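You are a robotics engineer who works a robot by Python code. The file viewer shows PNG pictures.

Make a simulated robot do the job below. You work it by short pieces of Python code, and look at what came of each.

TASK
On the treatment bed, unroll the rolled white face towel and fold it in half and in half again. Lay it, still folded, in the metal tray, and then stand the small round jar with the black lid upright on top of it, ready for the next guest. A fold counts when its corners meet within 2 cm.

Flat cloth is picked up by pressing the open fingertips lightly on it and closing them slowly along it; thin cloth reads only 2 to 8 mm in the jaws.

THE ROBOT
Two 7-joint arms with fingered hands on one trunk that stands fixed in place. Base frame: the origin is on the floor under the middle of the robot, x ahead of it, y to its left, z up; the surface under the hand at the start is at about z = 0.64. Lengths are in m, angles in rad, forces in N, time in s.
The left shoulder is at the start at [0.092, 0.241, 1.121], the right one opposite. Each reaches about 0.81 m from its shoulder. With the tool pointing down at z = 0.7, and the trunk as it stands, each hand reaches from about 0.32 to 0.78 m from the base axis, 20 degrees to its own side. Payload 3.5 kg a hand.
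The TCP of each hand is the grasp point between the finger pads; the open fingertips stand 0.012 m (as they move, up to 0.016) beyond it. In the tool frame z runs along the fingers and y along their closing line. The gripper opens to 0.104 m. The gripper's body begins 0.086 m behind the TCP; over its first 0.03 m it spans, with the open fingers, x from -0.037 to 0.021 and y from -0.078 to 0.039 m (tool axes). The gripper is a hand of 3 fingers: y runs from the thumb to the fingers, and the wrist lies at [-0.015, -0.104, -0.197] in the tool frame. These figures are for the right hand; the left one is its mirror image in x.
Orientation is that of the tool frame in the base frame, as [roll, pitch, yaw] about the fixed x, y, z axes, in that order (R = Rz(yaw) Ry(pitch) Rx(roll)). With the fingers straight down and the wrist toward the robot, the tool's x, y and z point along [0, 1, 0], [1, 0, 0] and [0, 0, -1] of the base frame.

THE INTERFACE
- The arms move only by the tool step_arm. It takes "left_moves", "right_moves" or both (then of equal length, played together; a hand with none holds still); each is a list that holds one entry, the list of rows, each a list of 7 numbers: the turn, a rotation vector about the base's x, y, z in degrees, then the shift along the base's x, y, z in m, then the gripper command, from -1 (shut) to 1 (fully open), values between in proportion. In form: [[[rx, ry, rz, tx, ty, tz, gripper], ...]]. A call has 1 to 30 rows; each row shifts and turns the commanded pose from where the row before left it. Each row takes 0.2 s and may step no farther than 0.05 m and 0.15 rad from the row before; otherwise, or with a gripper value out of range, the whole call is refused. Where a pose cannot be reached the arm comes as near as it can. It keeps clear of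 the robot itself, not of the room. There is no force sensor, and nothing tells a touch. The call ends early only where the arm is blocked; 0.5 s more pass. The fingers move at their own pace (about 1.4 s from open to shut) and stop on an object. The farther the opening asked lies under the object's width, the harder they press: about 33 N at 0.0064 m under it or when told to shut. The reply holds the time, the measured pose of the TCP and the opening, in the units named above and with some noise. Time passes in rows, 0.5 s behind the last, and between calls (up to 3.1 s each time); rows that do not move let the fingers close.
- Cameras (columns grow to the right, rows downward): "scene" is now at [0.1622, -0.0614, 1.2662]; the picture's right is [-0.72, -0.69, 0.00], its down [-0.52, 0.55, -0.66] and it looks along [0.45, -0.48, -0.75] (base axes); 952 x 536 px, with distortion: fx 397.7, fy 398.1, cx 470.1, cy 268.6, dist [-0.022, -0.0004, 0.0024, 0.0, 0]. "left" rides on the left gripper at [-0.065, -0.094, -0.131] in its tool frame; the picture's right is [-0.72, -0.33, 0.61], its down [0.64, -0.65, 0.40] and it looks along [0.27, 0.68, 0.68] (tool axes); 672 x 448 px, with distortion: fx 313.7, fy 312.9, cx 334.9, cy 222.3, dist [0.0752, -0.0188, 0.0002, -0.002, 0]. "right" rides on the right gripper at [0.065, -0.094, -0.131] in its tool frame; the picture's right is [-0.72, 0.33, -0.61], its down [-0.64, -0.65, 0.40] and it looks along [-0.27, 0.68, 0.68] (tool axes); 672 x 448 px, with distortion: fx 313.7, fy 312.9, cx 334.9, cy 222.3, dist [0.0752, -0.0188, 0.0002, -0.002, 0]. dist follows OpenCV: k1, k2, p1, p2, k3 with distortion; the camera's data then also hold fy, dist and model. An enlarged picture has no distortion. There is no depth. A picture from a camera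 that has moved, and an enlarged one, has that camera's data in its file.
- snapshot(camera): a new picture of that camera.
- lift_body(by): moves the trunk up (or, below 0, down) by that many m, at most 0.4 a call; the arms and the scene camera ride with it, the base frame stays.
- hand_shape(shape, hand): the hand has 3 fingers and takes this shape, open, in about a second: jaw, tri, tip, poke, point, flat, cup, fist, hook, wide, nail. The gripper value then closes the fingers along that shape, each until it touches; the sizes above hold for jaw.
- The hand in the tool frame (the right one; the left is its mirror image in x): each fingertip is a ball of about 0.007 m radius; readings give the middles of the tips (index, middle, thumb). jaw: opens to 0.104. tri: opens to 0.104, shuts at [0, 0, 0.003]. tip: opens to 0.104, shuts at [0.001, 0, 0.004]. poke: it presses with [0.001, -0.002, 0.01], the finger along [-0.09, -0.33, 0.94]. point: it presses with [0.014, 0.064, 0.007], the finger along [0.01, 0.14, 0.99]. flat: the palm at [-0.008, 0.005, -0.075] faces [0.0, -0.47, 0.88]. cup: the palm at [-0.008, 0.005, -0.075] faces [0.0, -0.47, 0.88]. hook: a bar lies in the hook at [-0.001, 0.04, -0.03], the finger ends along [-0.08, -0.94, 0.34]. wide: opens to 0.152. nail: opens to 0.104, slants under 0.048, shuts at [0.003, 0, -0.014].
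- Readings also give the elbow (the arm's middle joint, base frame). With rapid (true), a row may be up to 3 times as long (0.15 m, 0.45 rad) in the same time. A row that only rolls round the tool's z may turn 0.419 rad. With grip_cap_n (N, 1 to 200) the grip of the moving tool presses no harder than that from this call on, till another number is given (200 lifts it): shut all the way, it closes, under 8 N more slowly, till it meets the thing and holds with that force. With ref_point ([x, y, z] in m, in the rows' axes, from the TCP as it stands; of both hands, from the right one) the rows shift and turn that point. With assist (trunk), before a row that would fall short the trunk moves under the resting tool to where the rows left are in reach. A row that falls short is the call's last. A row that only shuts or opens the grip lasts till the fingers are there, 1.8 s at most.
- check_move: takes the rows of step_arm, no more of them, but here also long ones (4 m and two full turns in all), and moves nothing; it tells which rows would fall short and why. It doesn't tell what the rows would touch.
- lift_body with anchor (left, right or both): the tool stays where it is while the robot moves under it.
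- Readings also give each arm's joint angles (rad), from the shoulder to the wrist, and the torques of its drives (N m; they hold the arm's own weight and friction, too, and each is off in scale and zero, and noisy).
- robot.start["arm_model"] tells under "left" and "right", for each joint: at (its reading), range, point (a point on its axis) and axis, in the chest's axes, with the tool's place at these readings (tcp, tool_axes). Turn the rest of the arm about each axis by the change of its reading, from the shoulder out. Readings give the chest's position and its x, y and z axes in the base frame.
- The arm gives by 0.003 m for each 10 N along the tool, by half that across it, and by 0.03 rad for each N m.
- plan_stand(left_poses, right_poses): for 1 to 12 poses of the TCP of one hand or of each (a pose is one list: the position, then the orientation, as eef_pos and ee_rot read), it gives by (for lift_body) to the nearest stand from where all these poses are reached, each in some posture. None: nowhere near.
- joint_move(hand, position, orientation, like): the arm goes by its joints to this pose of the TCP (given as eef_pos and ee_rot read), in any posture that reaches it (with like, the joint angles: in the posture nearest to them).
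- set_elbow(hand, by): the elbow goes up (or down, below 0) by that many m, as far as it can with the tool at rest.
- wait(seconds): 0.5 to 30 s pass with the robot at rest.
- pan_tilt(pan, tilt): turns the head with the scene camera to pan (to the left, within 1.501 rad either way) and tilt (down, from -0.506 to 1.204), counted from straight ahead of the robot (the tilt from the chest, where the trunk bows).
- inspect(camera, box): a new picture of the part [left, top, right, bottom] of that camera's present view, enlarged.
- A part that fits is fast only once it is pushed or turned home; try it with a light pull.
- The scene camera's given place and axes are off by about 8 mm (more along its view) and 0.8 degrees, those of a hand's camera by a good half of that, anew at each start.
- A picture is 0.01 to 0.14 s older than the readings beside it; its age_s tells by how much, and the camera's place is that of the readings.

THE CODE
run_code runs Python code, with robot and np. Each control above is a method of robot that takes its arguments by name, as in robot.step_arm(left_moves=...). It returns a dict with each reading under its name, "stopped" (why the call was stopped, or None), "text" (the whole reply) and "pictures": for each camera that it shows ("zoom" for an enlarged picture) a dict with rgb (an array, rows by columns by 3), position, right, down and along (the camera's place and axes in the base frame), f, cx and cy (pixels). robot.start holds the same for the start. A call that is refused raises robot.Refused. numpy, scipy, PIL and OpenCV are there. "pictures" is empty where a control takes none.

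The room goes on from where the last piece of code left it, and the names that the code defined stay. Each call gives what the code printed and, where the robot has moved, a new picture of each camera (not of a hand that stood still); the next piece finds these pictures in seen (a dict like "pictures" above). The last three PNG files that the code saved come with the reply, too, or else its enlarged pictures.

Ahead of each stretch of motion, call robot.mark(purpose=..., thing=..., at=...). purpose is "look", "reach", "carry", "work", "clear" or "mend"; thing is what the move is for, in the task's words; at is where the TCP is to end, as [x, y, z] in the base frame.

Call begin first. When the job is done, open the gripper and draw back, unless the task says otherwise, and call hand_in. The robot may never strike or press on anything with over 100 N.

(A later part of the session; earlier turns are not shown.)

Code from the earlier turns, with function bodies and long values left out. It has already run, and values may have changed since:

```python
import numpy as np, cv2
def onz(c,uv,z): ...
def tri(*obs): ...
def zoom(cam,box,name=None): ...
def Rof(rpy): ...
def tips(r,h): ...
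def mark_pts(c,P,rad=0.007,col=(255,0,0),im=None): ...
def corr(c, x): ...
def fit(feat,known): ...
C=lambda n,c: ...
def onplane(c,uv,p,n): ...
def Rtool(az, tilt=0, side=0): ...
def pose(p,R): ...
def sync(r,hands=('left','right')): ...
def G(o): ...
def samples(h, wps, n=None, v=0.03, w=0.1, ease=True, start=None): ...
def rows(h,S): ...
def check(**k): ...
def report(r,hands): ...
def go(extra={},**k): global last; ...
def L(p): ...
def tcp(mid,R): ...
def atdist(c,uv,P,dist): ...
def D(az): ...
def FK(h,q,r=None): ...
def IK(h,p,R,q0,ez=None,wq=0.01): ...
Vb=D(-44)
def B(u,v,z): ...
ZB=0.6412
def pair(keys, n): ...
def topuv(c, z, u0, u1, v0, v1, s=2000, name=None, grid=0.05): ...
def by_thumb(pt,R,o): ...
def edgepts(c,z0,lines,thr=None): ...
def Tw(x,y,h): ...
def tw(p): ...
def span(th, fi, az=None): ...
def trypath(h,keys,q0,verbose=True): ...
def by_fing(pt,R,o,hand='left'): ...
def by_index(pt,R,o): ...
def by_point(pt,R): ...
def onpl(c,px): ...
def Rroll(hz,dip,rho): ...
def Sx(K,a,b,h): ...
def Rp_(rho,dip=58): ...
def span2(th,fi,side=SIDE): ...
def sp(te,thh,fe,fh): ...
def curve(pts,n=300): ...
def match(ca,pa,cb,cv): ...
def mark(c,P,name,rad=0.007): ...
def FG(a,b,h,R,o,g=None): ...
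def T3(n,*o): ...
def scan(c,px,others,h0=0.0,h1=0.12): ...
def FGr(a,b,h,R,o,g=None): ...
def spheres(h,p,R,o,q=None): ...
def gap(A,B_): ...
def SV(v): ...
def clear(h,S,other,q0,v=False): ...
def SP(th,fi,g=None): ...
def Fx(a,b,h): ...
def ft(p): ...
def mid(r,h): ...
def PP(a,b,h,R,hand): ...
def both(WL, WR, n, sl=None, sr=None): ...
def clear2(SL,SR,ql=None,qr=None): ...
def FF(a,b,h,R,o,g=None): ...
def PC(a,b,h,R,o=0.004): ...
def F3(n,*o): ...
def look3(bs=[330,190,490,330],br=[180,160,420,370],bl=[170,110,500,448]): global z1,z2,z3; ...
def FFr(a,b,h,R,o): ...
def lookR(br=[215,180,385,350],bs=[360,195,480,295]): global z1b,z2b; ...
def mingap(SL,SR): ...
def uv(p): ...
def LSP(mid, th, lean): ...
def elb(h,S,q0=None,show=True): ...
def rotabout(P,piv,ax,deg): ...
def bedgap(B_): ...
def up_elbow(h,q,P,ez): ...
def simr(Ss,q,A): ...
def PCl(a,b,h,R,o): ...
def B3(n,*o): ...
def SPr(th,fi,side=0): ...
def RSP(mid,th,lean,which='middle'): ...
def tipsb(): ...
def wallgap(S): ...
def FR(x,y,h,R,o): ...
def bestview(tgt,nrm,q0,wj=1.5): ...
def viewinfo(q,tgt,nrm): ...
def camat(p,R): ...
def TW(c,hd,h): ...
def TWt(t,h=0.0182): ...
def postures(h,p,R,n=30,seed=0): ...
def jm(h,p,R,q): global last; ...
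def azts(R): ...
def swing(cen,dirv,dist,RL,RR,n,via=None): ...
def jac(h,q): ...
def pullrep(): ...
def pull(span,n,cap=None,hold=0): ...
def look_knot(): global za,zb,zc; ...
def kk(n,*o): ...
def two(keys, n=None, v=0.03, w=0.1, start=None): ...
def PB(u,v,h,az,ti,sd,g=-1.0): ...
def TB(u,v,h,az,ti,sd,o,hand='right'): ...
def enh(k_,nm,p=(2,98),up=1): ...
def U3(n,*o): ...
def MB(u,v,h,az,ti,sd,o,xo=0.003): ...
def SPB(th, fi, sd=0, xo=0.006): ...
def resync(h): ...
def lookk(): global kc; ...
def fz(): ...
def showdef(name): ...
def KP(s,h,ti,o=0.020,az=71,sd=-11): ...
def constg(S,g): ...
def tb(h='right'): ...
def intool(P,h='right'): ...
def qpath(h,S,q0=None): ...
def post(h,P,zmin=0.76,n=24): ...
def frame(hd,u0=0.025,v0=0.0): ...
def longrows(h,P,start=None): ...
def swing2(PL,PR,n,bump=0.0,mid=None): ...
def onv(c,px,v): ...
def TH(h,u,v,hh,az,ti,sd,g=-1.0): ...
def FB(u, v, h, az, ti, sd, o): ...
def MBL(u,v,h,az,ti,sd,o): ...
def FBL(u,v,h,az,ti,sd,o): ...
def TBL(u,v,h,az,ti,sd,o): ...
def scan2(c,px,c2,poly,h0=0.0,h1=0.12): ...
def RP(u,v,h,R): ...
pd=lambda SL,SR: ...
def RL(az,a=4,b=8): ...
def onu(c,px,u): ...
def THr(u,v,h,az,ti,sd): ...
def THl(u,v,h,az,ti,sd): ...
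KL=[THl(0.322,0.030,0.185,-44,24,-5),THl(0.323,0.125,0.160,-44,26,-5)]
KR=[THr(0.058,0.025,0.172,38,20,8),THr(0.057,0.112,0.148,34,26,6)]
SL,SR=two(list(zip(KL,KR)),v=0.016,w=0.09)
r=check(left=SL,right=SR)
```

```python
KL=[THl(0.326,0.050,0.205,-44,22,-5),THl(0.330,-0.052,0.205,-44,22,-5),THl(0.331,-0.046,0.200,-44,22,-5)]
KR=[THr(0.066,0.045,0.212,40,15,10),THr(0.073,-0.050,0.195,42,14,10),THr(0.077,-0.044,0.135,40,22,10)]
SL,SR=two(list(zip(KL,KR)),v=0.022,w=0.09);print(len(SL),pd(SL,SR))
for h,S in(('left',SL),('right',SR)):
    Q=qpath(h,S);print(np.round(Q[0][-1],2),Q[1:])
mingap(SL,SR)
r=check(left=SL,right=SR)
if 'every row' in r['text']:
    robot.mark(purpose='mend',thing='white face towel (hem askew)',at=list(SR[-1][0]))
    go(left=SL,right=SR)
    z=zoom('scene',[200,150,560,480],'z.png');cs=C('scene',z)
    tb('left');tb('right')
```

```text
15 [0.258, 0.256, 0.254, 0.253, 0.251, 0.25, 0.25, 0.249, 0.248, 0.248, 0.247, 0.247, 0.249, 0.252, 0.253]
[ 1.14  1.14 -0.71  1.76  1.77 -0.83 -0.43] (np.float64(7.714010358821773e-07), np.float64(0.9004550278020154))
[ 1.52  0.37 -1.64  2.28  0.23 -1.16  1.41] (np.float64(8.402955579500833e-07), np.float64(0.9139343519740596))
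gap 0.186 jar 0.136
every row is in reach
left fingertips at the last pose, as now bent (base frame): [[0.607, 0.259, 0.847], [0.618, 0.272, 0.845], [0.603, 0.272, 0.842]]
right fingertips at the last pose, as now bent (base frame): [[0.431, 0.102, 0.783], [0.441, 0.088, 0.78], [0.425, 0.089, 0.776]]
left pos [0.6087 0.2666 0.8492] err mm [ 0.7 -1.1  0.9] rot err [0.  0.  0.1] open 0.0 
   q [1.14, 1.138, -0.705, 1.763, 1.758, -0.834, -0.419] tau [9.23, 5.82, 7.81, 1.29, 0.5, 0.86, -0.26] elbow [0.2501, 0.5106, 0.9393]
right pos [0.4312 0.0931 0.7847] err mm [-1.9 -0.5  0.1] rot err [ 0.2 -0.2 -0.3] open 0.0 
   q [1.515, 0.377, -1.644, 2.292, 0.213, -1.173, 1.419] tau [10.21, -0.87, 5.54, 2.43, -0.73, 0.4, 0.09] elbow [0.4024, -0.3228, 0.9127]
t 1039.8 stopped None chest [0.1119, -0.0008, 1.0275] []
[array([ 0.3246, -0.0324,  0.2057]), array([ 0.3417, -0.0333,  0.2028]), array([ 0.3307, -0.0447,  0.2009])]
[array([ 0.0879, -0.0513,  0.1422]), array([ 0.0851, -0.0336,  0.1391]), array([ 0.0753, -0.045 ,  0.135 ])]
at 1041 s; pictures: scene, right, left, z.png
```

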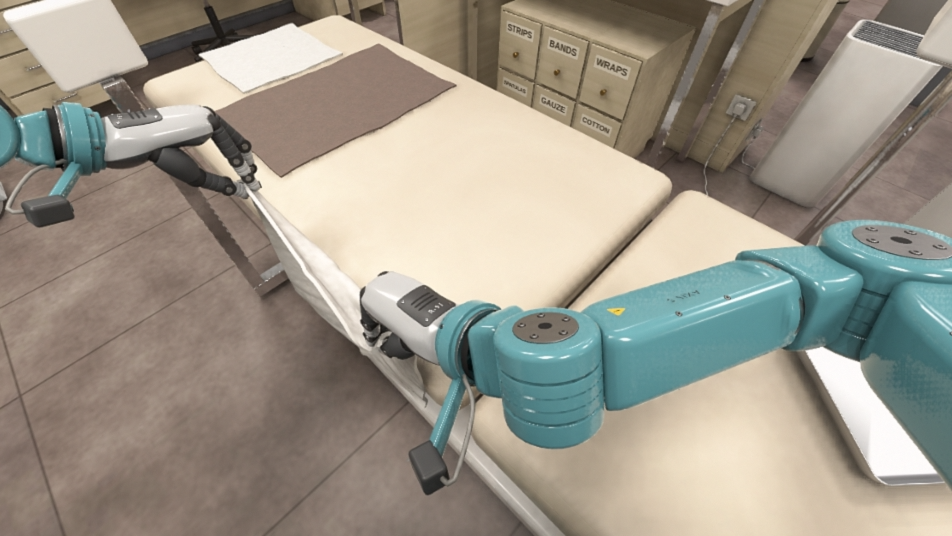

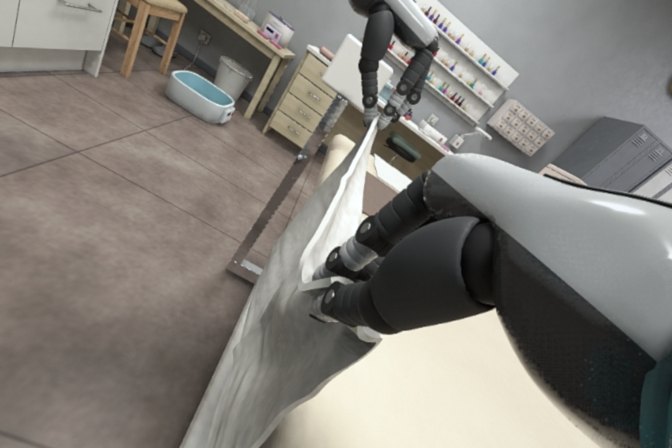

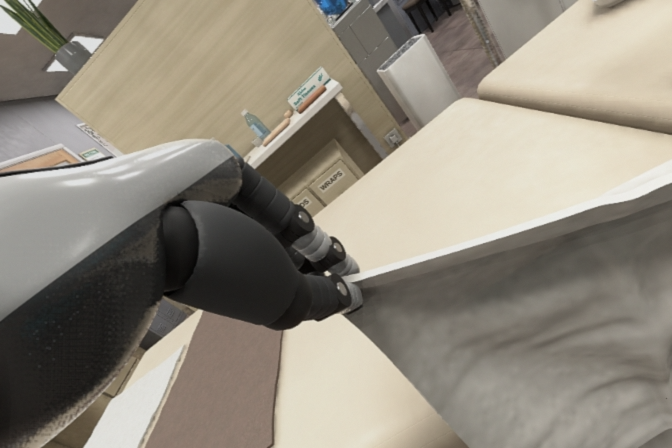

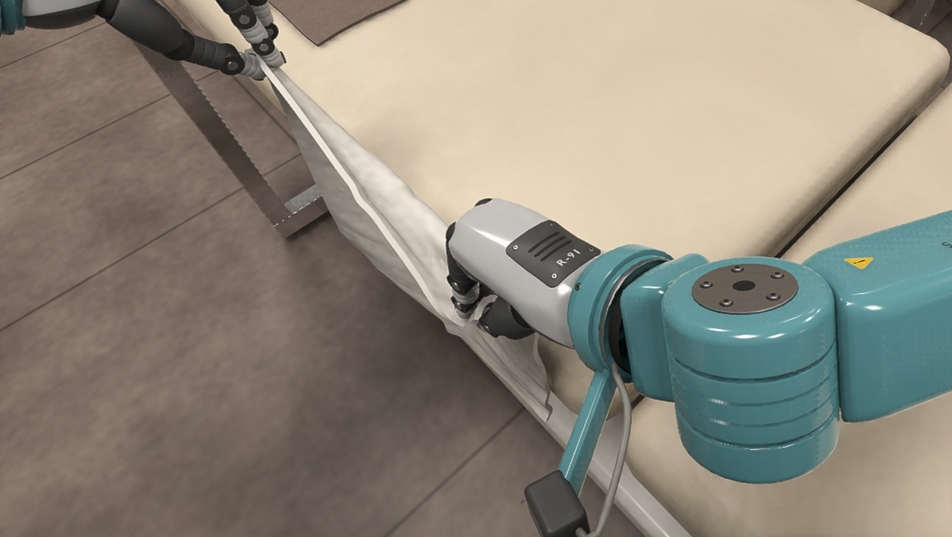

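```python
def onvv(c,px,v):
    a=onz(c,px,ZB+0.0);p0=np.array(c['position']);d=a-p0
    t=(v-uv(p0)[1])/(d@Vb);return p0+t*d
for v in(-0.03,-0.04,-0.05): print(v,uv(onvv(cs,(339,231),v)).round(3),uv(onvv(cs,(547,419),v)).round(3))
KL=[THl(0.331,0.050,0.187,-44,24,-5),THl(0.331,0.128,0.165,-44,26,-5)]
KR=[THr(0.077,0.038,0.122,37,26,8),THr(0.077,0.106,0.102,34,30,6)]
SL,SR=two(list(zip(KL,KR)),v=0.016,w=0.09);print(len(SL),pd(SL,SR))
for h,S in(('left',SL),('right',SR)):
    Q=qpath(h,S);print(np.round(Q[0][-1],2),Q[1:])
mingap(SL,SR)
r=check(left=SL,right=SR)
if 'every row' in r['text']:
    robot.mark(purpose='work',thing='white face towel (lay it flat)',at=list(SR[-1][0]))
    go(left=SL,right=SR)
    z=zoom('scene',[270,150,560,440],'z.png');cs=C('scene',z)
    im=topuv(cs,ZB+0.002,-0.02,0.38,-0.06,0.20,s=2300,name='t.png')
    tb('left');tb('right')
```

```text
-0.03 [ 0.524 -0.03  -0.232] [ 0.06  -0.03  -0.069]
-0.04 [ 0.453 -0.04  -0.149] [ 0.04  -0.04  -0.004]
-0.05 [ 0.383 -0.05  -0.066] [ 0.02  -0.05   0.061]
14 [0.253, 0.253, 0.253, 0.253, 0.254, 0.254, 0.254, 0.254, 0.254, 0.254, 0.254, 0.255, 0.255, 0.255]
[ 1.35  0.59 -0.85  1.25  1.55 -0.78 -0.5 ] (np.float64(6.350602545852051e-07), np.float64(0.9032853406437565))
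[ 1.44  0.72 -1.63  2.15 -0.03 -0.81  1.43] (np.float64(2.5176604601589943e-07), np.float64(0.9117305746597705))
gap 0.202 jar 0.105
every row is in reach
left fingertips at the last pose, as now bent (base frame): [[0.731, 0.138, 0.813], [0.743, 0.151, 0.811], [0.728, 0.151, 0.807]]
right fingertips at the last pose, as now bent (base frame): [[0.539, -0.003, 0.752], [0.548, -0.019, 0.749], [0.533, -0.015, 0.743]]
left pos [0.7341 0.1469 0.8148] err mm [ 1.3 -0.3  0.9] rot err [ 0.2 -0.  -0. ] open 0.0 
   q [1.36, 0.59, -0.859, 1.25, 1.543, -0.777, -0.492] tau [13.87, 2.02, 6.46, 2.83, 0.43, 0.88, -0.22] elbow [0.369, 0.3875, 0.9043]
right pos [ 0.5398 -0.0127  0.7517] err mm [-0.4 -1.  -1. ] rot err [ 0.1 -0.1 -0.5] open 0.0 
   q [1.426, 0.719, -1.627, 2.161, -0.042, -0.824, 1.428] tau [10.48, 0.14, 5.7, 2.33, -0.59, 0.15, 0.06] elbow [0.3524, -0.416, 0.9105]
t 1044.1 stopped None chest [0.112, -0.0007, 1.0272] []
[array([0.3256, 0.1411, 0.1716]), array([0.3428, 0.1404, 0.1687]), array([0.3317, 0.1292, 0.1659])]
[array([0.0883, 0.1012, 0.1092]), array([0.0835, 0.1186, 0.1072]), array([0.076 , 0.1064, 0.101 ])]
at 1045 s; pictures: scene, right, left, z.png, t.png
```

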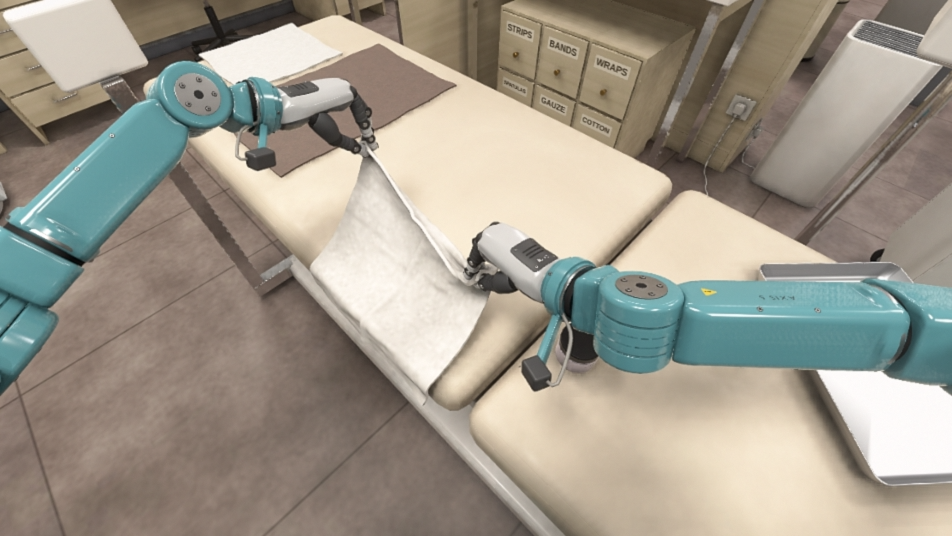

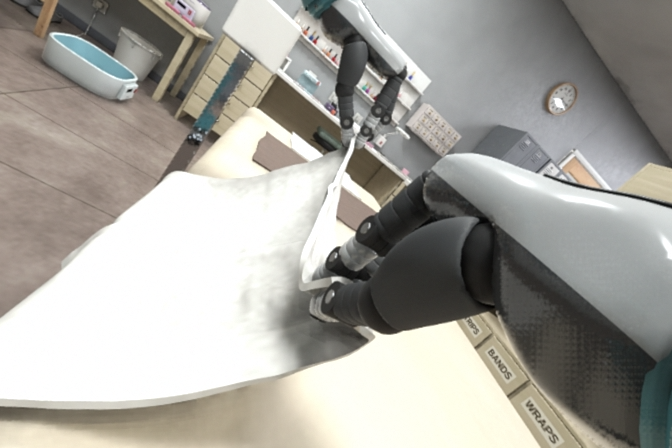

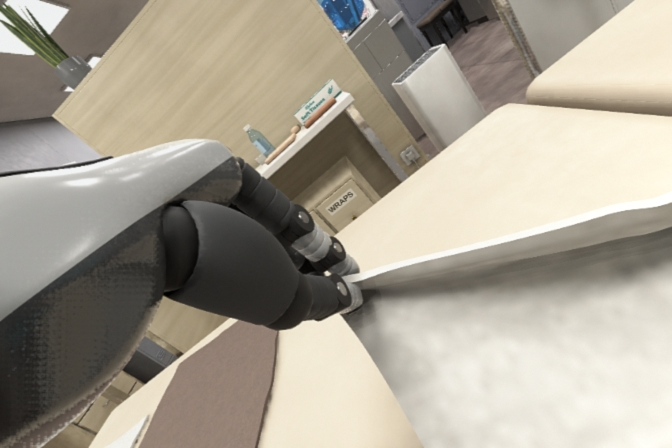

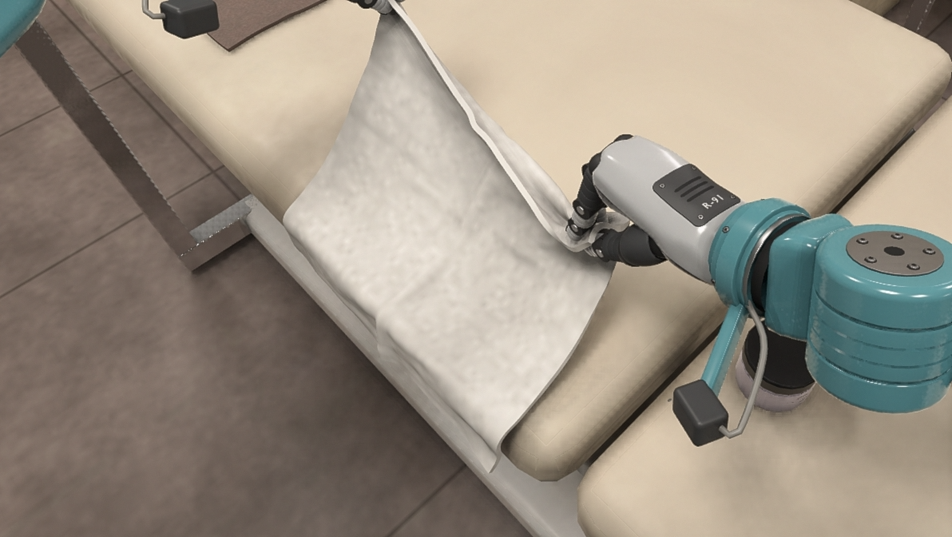

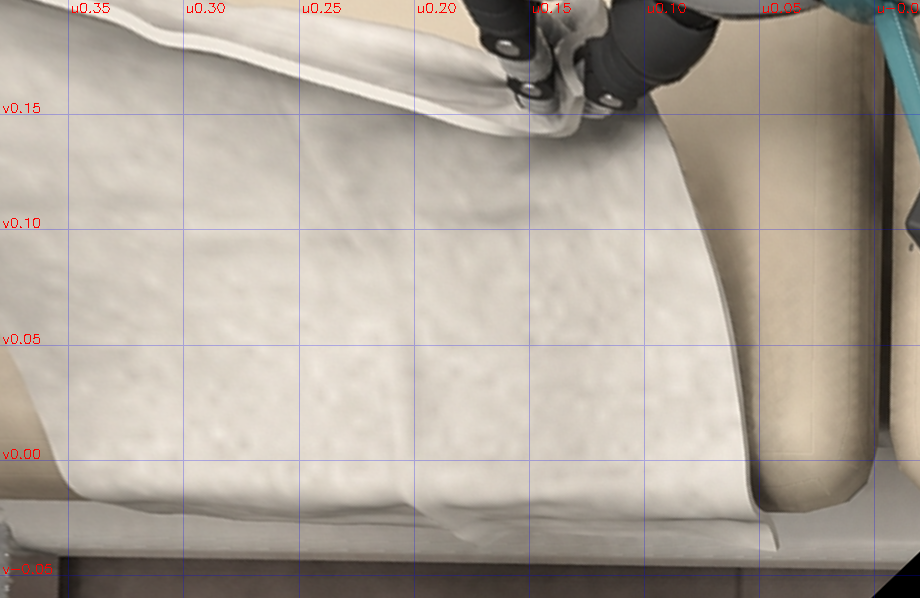

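```python
KL=[THl(0.331,0.152,0.162,-44,26,-5)]
KR=[THr(0.077,0.132,0.100,34,30,6)]
SL,SR=two(list(zip(KL,KR)),v=0.007,w=0.09);print(len(SL),pd(SL,SR))
go(left=SL,right=SR)
z=zoom('scene',[270,150,560,440],'z.png');cs=C('scene',z)
im=topuv(cs,ZB+0.002,0.0,0.40,-0.06,0.20,s=2300,name='t.png')
tb('left');tb('right')
```

```text
5 [0.255, 0.255, 0.254, 0.254, 0.254]
left pos [0.7512 0.1289 0.8125] err mm [ 1.2 -1.6  1.6] rot err [ 0.3  0.  -0.1] open 0.0 
   q [1.393, 0.504, -0.866, 1.136, 1.539, -0.777, -0.534] tau [14.47, 1.59, 6.52, 2.56, 0.62, 0.8, -0.32] elbow [0.3799, 0.3674, 0.9101]
right pos [ 0.5581 -0.0299  0.751 ] err mm [-0.8 -0.2  0.3] rot err [ 0.1 -0.1 -0.5] open 0.0 
   q [1.457, 0.764, -1.642, 2.107, -0.03, -0.724, 1.442] tau [11.6, 0.15, 6.29, 1.88, -0.41, 0.1, 0.02] elbow [0.3461, -0.4288, 0.918]
t 1046.3 stopped None chest [0.1125, 0.0, 1.028] []
[array([0.3245, 0.1659, 0.1693]), array([0.3417, 0.1652, 0.1664]), array([0.3307, 0.1539, 0.1636])]
[array([0.0887, 0.1263, 0.1085]), array([0.0838, 0.1437, 0.1065]), array([0.0763, 0.1315, 0.1003])]
at 1047 s; pictures: scene, right, left, z.png, t.png
```

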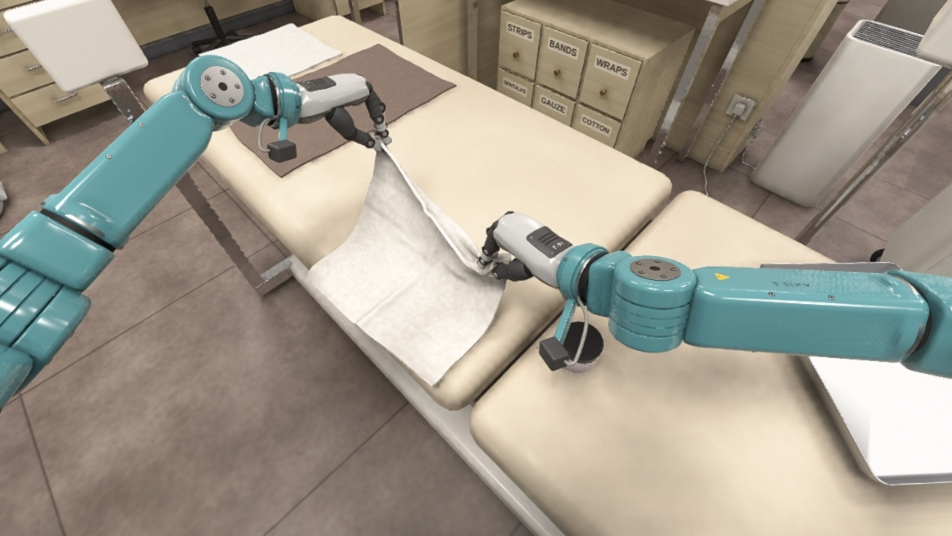

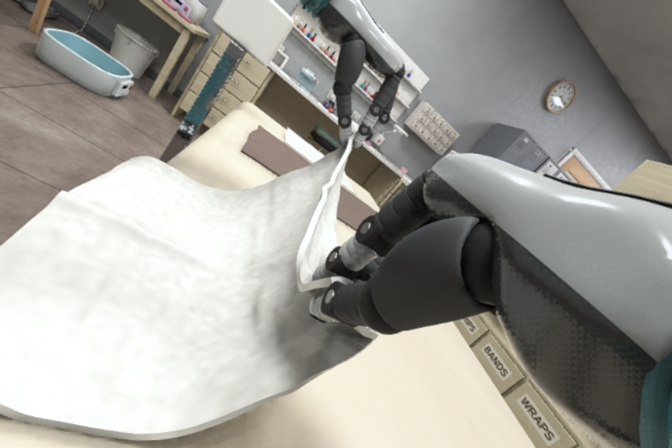

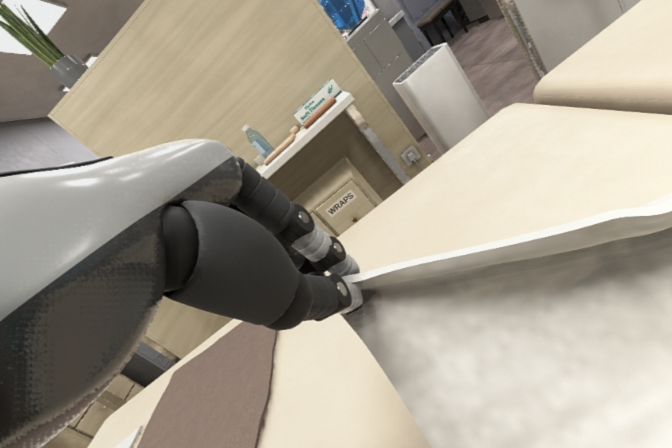

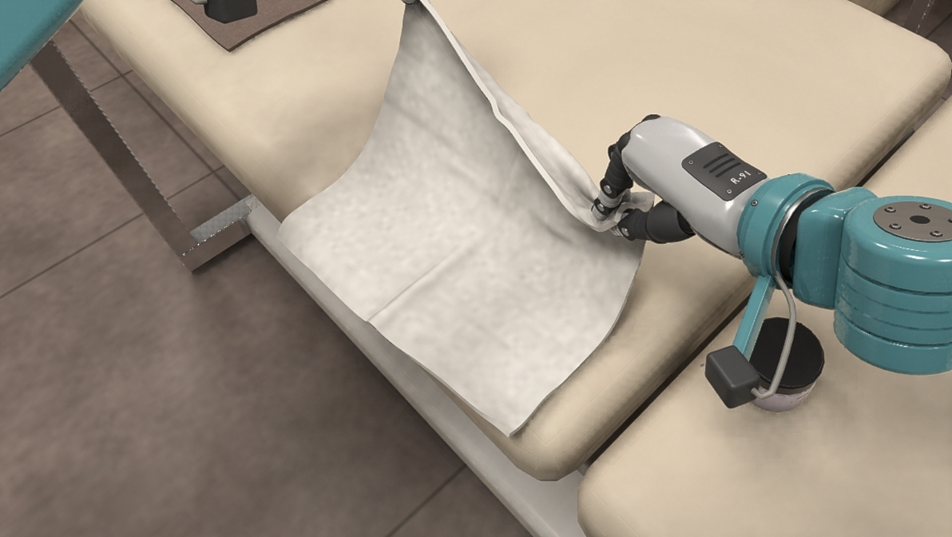

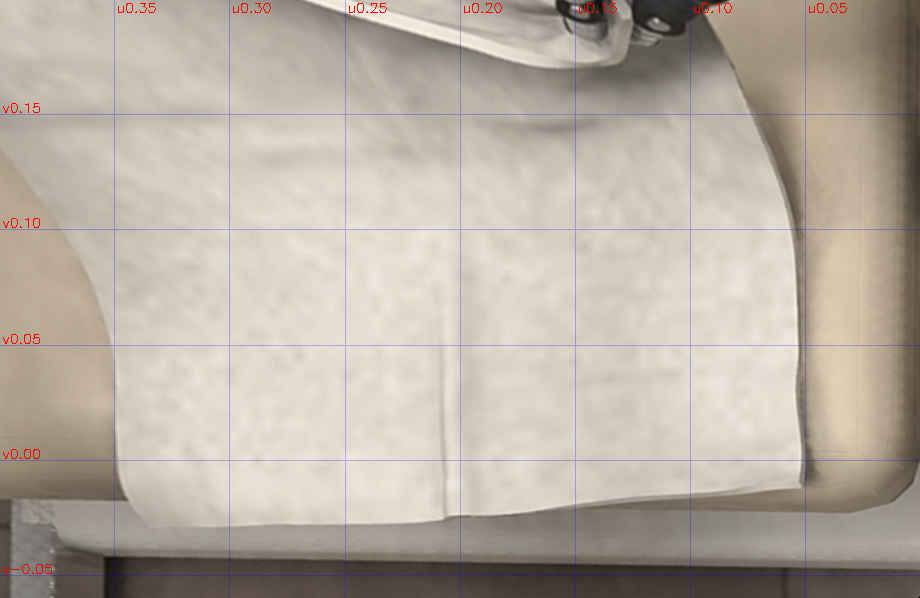

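```python
KL=[THl(0.331,0.167,0.160,-44,26,-5)]
KR=[THr(0.077,0.126,0.100,34,30,6)]
SL,SR=two(list(zip(KL,KR)),v=0.005,w=0.09);print(len(SL),pd(SL,SR))
go(left=SL,right=SR)
z=zoom('scene',[270,150,560,440],'z.png');cs=C('scene',z)
im=topuv(cs,ZB+0.002,0.0,0.40,-0.06,0.20,s=2300,name='t.png')
z6=zoom('right',[260,230,420,350],'z6.png');cr6=C('right',z6)
tb('left');tb('right')
```

```text
4 [0.255, 0.256, 0.256, 0.257]
left pos [0.7604 0.1183 0.8101] err mm [-0.4 -1.8  1.2] rot err [ 0.3  0.  -0.1] open 0.0 
   q [1.415, 0.449, -0.866, 1.052, 1.543, -0.775, -0.572] tau [15.37, 1.67, 5.98, 2.85, 0.48, 0.82, -0.25] elbow [0.3888, 0.3476, 0.9069]
right pos [ 0.5525 -0.0259  0.7503] err mm [-2.1 -0.3 -0.4] rot err [ 0.1 -0.1 -0.4] open 0.0 
   q [1.45, 0.756, -1.639, 2.119, -0.035, -0.747, 1.44] tau [10.62, 0.16, 6.0, 2.46, -0.52, 0.15, 0.04] elbow [0.3463, -0.428, 0.9193]
t 1048.0 stopped None chest [0.1126, -0.0001, 1.028] []
[array([0.3233, 0.1798, 0.1669]), array([0.3404, 0.1792, 0.164 ]), array([0.3294, 0.1679, 0.1612])]
[array([0.0877, 0.1195, 0.1078]), array([0.0828, 0.1369, 0.1058]), array([0.0753, 0.1247, 0.0996])]
at 1048 s; pictures: scene, right, left, z.png, t.png, z6.png
```

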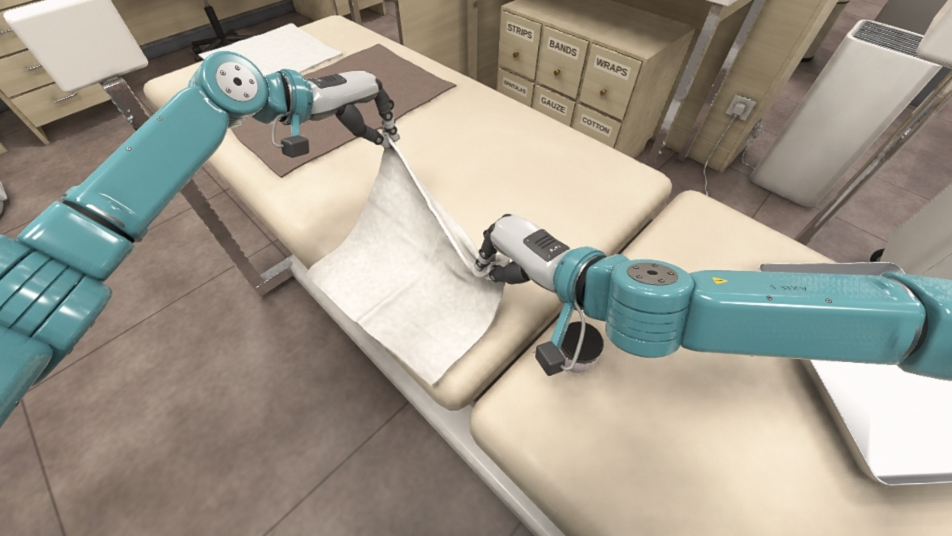

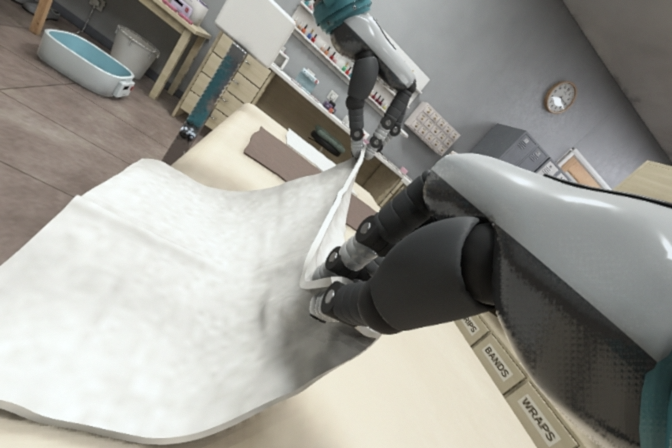

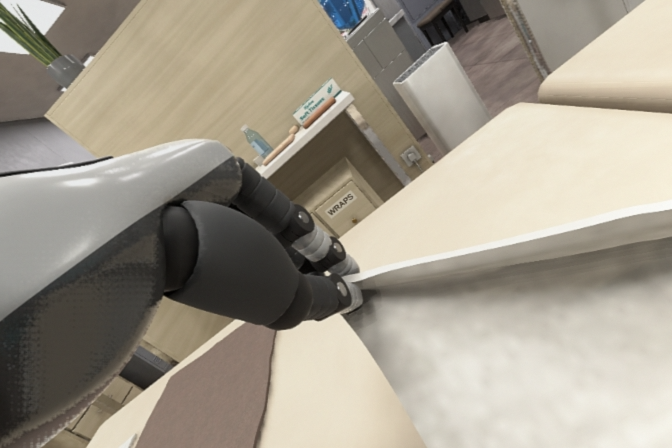

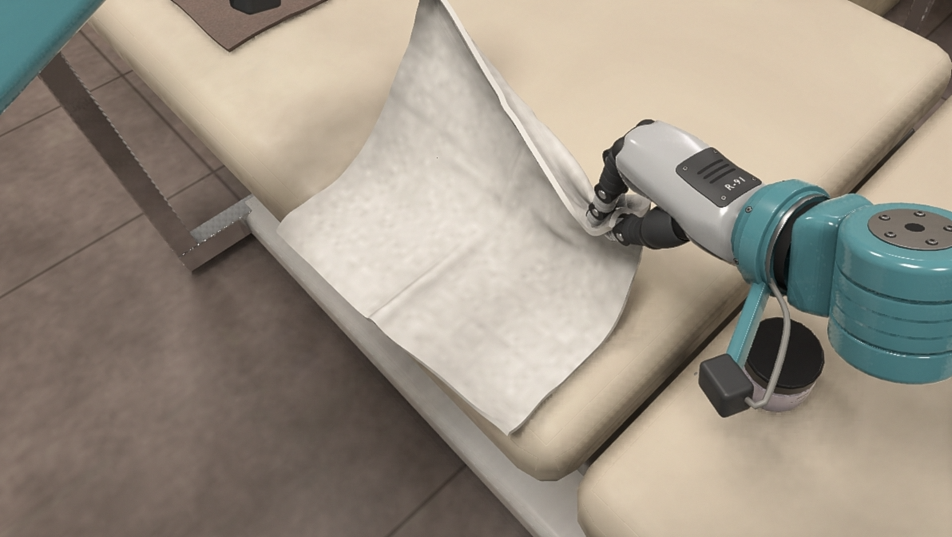

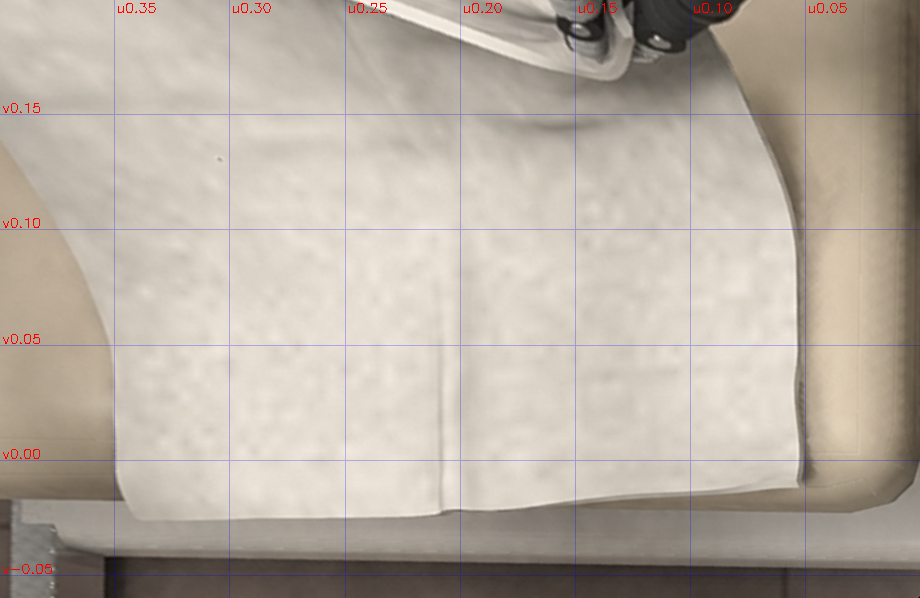

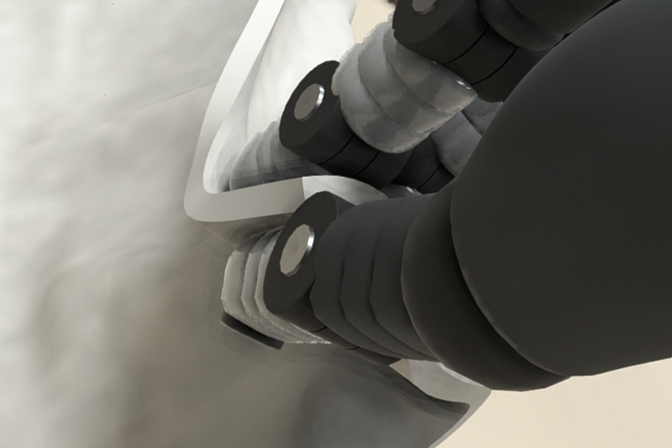

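```python
KL=[THl(0.329,0.136,0.145,-44,28,-5),THl(0.328,0.096,0.104,-43,32,-5),THl(0.330,0.050,0.062,-43,38,-5)]
KR=[THr(0.076,0.076,0.114,34,32,6),THr(0.075,0.032,0.078,34,36,6),THr(0.073,0.008,0.050,34,40,6)]
SL,SR=two(list(zip(KL,KR)),v=0.013,w=0.09);print(len(SL),pd(SL,SR))
for h,S in(('left',SL),('right',SR)):
    Q=qpath(h,S);print(np.round(Q[0][-1],2),Q[1:])
mingap(SL,SR)
r=check(left=SL,right=SR)
if 'every row' in r['text'] and max(pd(SL,SR))<0.2595:
    robot.mark(purpose='work',thing='white face towel (first fold)',at=list(SR[-1][0]))
    go(left=SL,right=SR)
    z=zoom('scene',[270,180,540,420],'z.png');cs=C('scene',z)
    im=topuv(cs,ZB+0.004,0.0,0.40,-0.06,0.20,s=2300,name='t.png')
    tb('left');tb('right')
```

```text
17 [0.257, 0.256, 0.256, 0.255, 0.255, 0.256, 0.256, 0.256, 0.257, 0.257, 0.256, 0.256, 0.256, 0.255, 0.255, 0.255, 0.255]
[ 0.84  0.67 -0.54  1.36  1.9  -0.61 -1.11] (np.float64(7.192052868930324e-07), np.float64(0.8209710158983112))
[ 1.1   0.53 -1.71  2.11 -0.64 -0.99  1.59] (np.float64(4.111214672459582e-07), np.float64(0.8244992515779789))
gap 0.172 jar 0.098
every row is in reach
left fingertips at the last pose, as now bent (base frame): [[0.673, 0.192, 0.713], [0.685, 0.206, 0.71], [0.671, 0.204, 0.704]]
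right fingertips at the last pose, as now bent (base frame): [[0.465, 0.061, 0.701], [0.474, 0.046, 0.699], [0.46, 0.05, 0.691]]
left pos [0.6751 0.2013 0.7128] err mm [ 0.3 -0.7  0.5] rot err [0.3 0.3 0.5] open 0.0 
   q [0.85, 0.682, -0.565, 1.365, 1.904, -0.592, -1.086] tau [10.39, 4.53, 6.19, 3.41, 0.76, 0.33, -0.31] elbow [0.2755, 0.4181, 0.8256]
right pos [0.4635 0.0514 0.7021] err mm [-2.  -1.1  0.4] rot err [ 0.1  0.2 -0.2] open 0.0 
   q [1.094, 0.531, -1.702, 2.115, -0.639, -0.988, 1.587] tau [8.52, -0.97, 4.72, 3.8, -0.68, 0.05, 0.06] elbow [0.3234, -0.3665, 0.8233]
t 1051.9 stopped None chest [0.1124, 0.0, 1.0283] []
[array([0.3238, 0.0613, 0.0705]), array([0.341 , 0.0608, 0.0675]), array([0.3297, 0.0507, 0.0625])]
[array([0.0824, 0.0027, 0.0608]), array([0.0772, 0.0192, 0.0582]), array([0.0708, 0.0073, 0.0505])]
at 1052 s; pictures: scene, right, left, z.png, t.png
```

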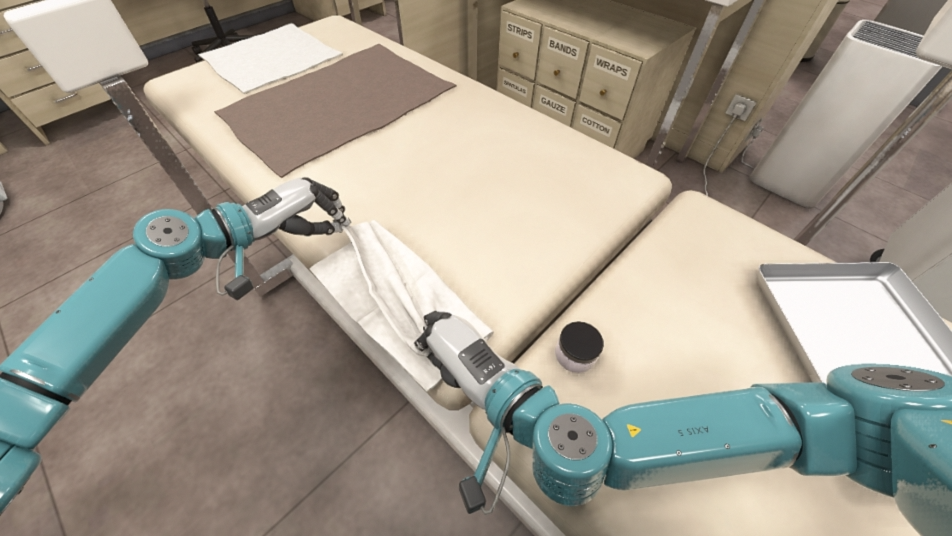

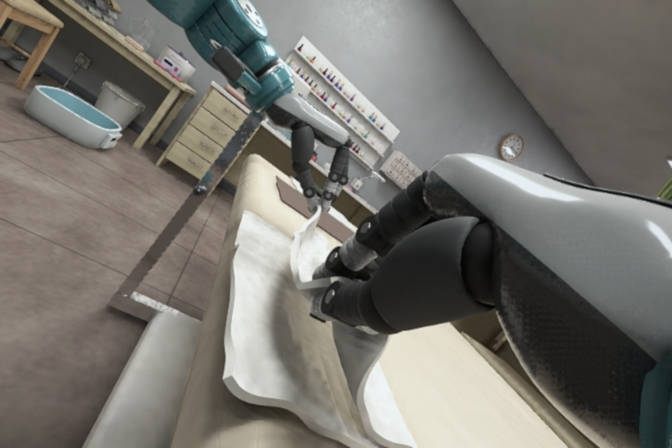

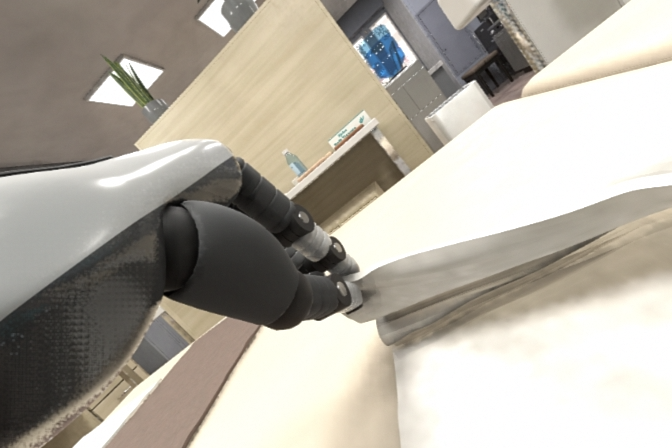

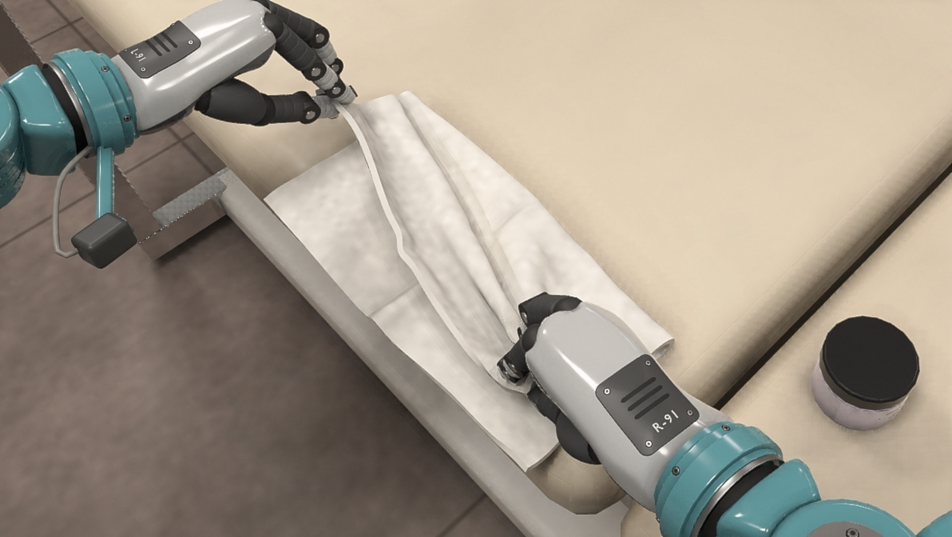

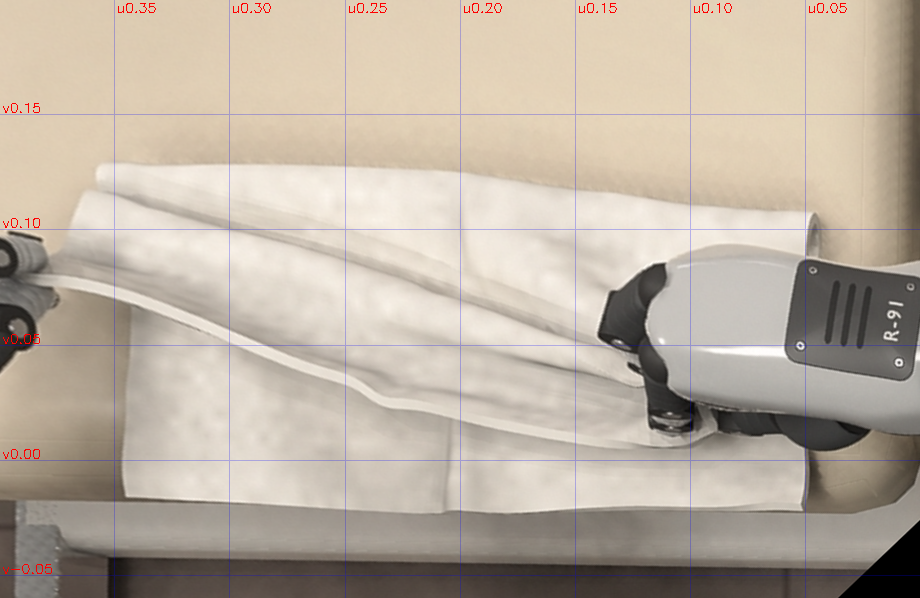

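```python
KL=[THl(0.330,0.092,0.094,-43,33,-5),THl(0.330,0.134,0.134,-44,28,-5)]
KR=[THr(0.074,0.046,0.104,34,35,6),THr(0.076,0.080,0.154,35,28,7)]
SL,SR=two(list(zip(KL,KR)),v=0.016,w=0.09);print(len(SL),pd(SL,SR))
r=check(left=SL,right=SR)
if 'every row' in r['text'] and max(pd(SL,SR))<0.2595:
    go(left=SL,right=SR)
    z=zoom('scene',[270,150,540,420],'z.png');cs=C('scene',z)
    im=topuv(cs,ZB+0.002,0.0,0.40,-0.06,0.20,s=2300,name='t.png')
    tb('left');tb('right')
```

```text
10 [0.255, 0.254, 0.254, 0.254, 0.254, 0.254, 0.254, 0.254, 0.254, 0.254]
every row is in reach
left fingertips at the last pose, as now bent (base frame): [[0.735, 0.133, 0.783], [0.746, 0.147, 0.78], [0.731, 0.146, 0.776]]
right fingertips at the last pose, as now bent (base frame): [[0.52, 0.015, 0.802], [0.529, -0.001, 0.8], [0.514, 0.002, 0.795]]
left pos [0.7371 0.1418 0.7846] err mm [ 0.9 -0.7  1.5] rot err [-0.2 -0.1  0.2] open 0.0 
   q [1.292, 0.565, -0.853, 1.206, 1.597, -0.693, -0.604] tau [13.37, 2.96, 6.55, 3.24, 0.54, 0.79, -0.26] elbow [0.3631, 0.386, 0.8897]
right pos [0.5193 0.0065 0.8055] err mm [-1.8  0.6  1.1] rot err [-0.2  0.1 -0.3] open 0.0 
   q [1.564, 0.686, -1.6, 2.269, 0.187, -0.944, 1.372] tau [11.69, 0.43, 6.41, 1.95, -0.56, 0.22, 0.03] elbow [0.3687, -0.4089, 0.938]
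t 1054.6 stopped None chest [0.1125, 0.0, 1.0284] []
[array([0.324 , 0.1469, 0.1416]), array([0.3412, 0.1463, 0.1386]), array([0.3301, 0.1352, 0.1354])]
[array([0.0875, 0.0737, 0.1634]), array([0.0833, 0.0904, 0.1607]), array([0.0752, 0.0783, 0.1551])]
at 1055 s; pictures: scene, right, left, z.png, t.png
```

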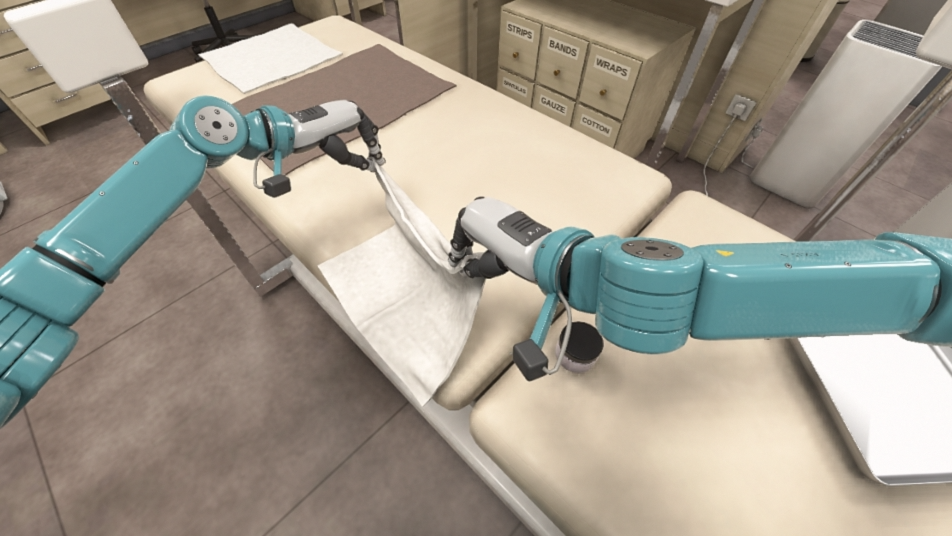

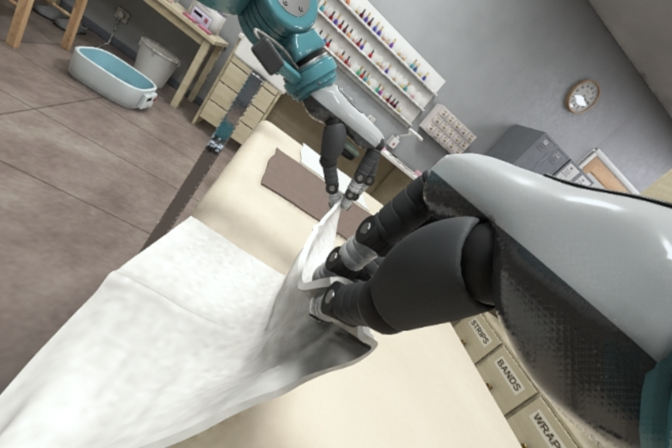

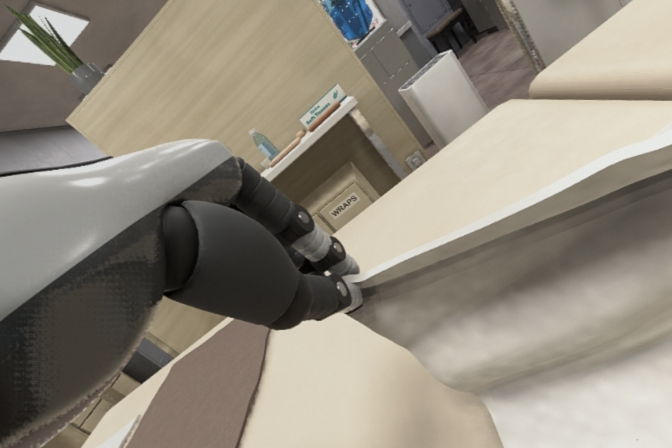

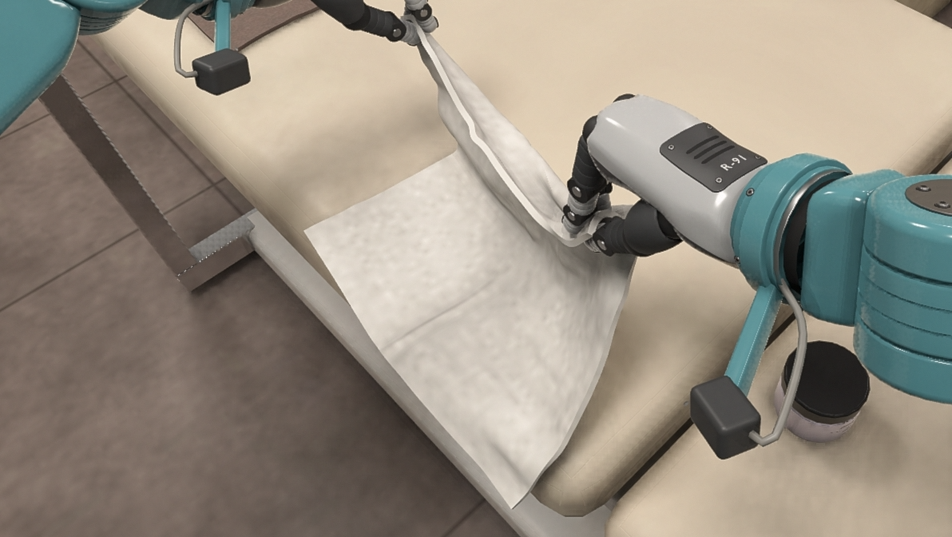

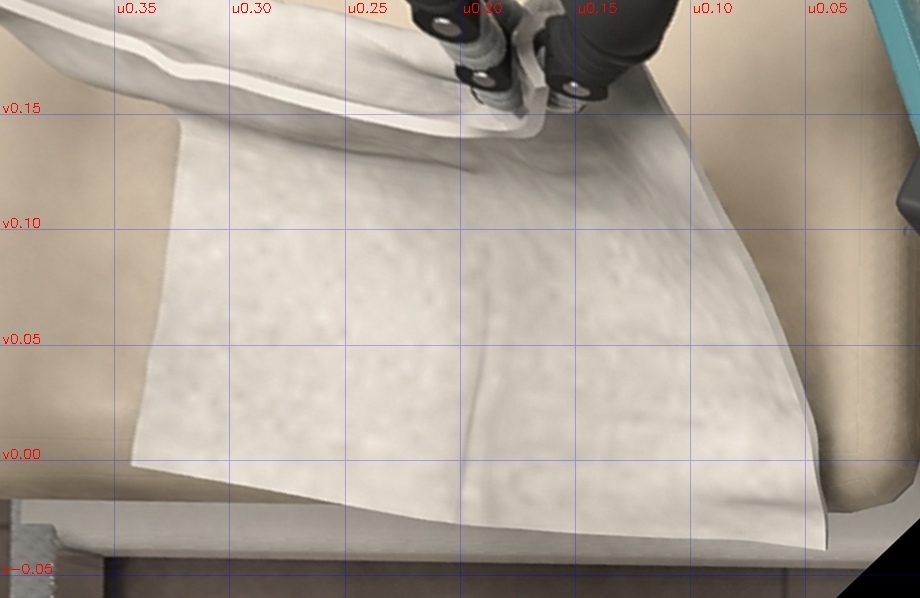

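```python
KL=[THl(0.331,0.160,0.145,-44,27,-5),THl(0.331,0.178,0.150,-44,26,-5)]
KR=[THr(0.077,0.125,0.120,34,29,6),THr(0.077,0.160,0.104,34,30,6)]
SL,SR=two(list(zip(KL,KR)),v=0.012,w=0.09);print(len(SL),pd(SL,SR))
mingap(SL,SR)
r=check(left=SL,right=SR)
if 'every row' in r['text'] and max(pd(SL,SR))<0.2595:
    robot.mark(purpose='mend',thing='white face towel (hem slid over the edge)',at=list(SR[-1][0]))
    go(left=SL,right=SR)
    z=zoom('scene',[290,140,560,410],'z.png');cs=C('scene',z)
    im=topuv(cs,ZB+0.002,0.0,0.40,-0.06,0.20,s=2300,name='t.png')
    tb('left');tb('right')
```

```text
10 [0.253, 0.252, 0.251, 0.251, 0.25, 0.25, 0.25, 0.25, 0.251, 0.251]
gap 0.168 jar 0.095
every row is in reach
left fingertips at the last pose, as now bent (base frame): [[0.767, 0.103, 0.798], [0.779, 0.117, 0.796], [0.764, 0.116, 0.792]]
right fingertips at the last pose, as now bent (base frame): [[0.578, -0.041, 0.754], [0.587, -0.056, 0.751], [0.573, -0.053, 0.745]]
left pos [0.7702 0.1111 0.7992] err mm [ 1.5 -1.4  0.3] rot err [-0.1 -0.1  0.2] open 0.0 
   q [1.422, 0.405, -0.876, 0.974, 1.573, -0.75, -0.63] tau [14.87, 1.54, 5.86, 3.34, 0.57, 0.77, -0.22] elbow [0.3927, 0.3376, 0.9104]
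right pos [ 0.5785 -0.0491  0.7541] err mm [-0.6  0.1 -0.6] rot err [ 0.1 -0.1 -0.5] open 0.0 
   q [1.457, 0.806, -1.599, 2.054, 0.035, -0.634, 1.381] tau [11.47, 1.42, 6.37, 1.83, -0.36, 0.34, 0.03] elbow [0.3384, -0.4371, 0.9222]
t 1057.4 stopped None chest [0.1126, 0.0, 1.028] []
[array([0.3249, 0.1919, 0.156 ]), array([0.3421, 0.1912, 0.1531]), array([0.331 , 0.18  , 0.1503])]
[array([0.0889, 0.1551, 0.1121]), array([0.0842, 0.1717, 0.1096]), array([0.0767, 0.1595, 0.1034])]
at 1058 s; pictures: scene, right, left, z.png, t.png
```

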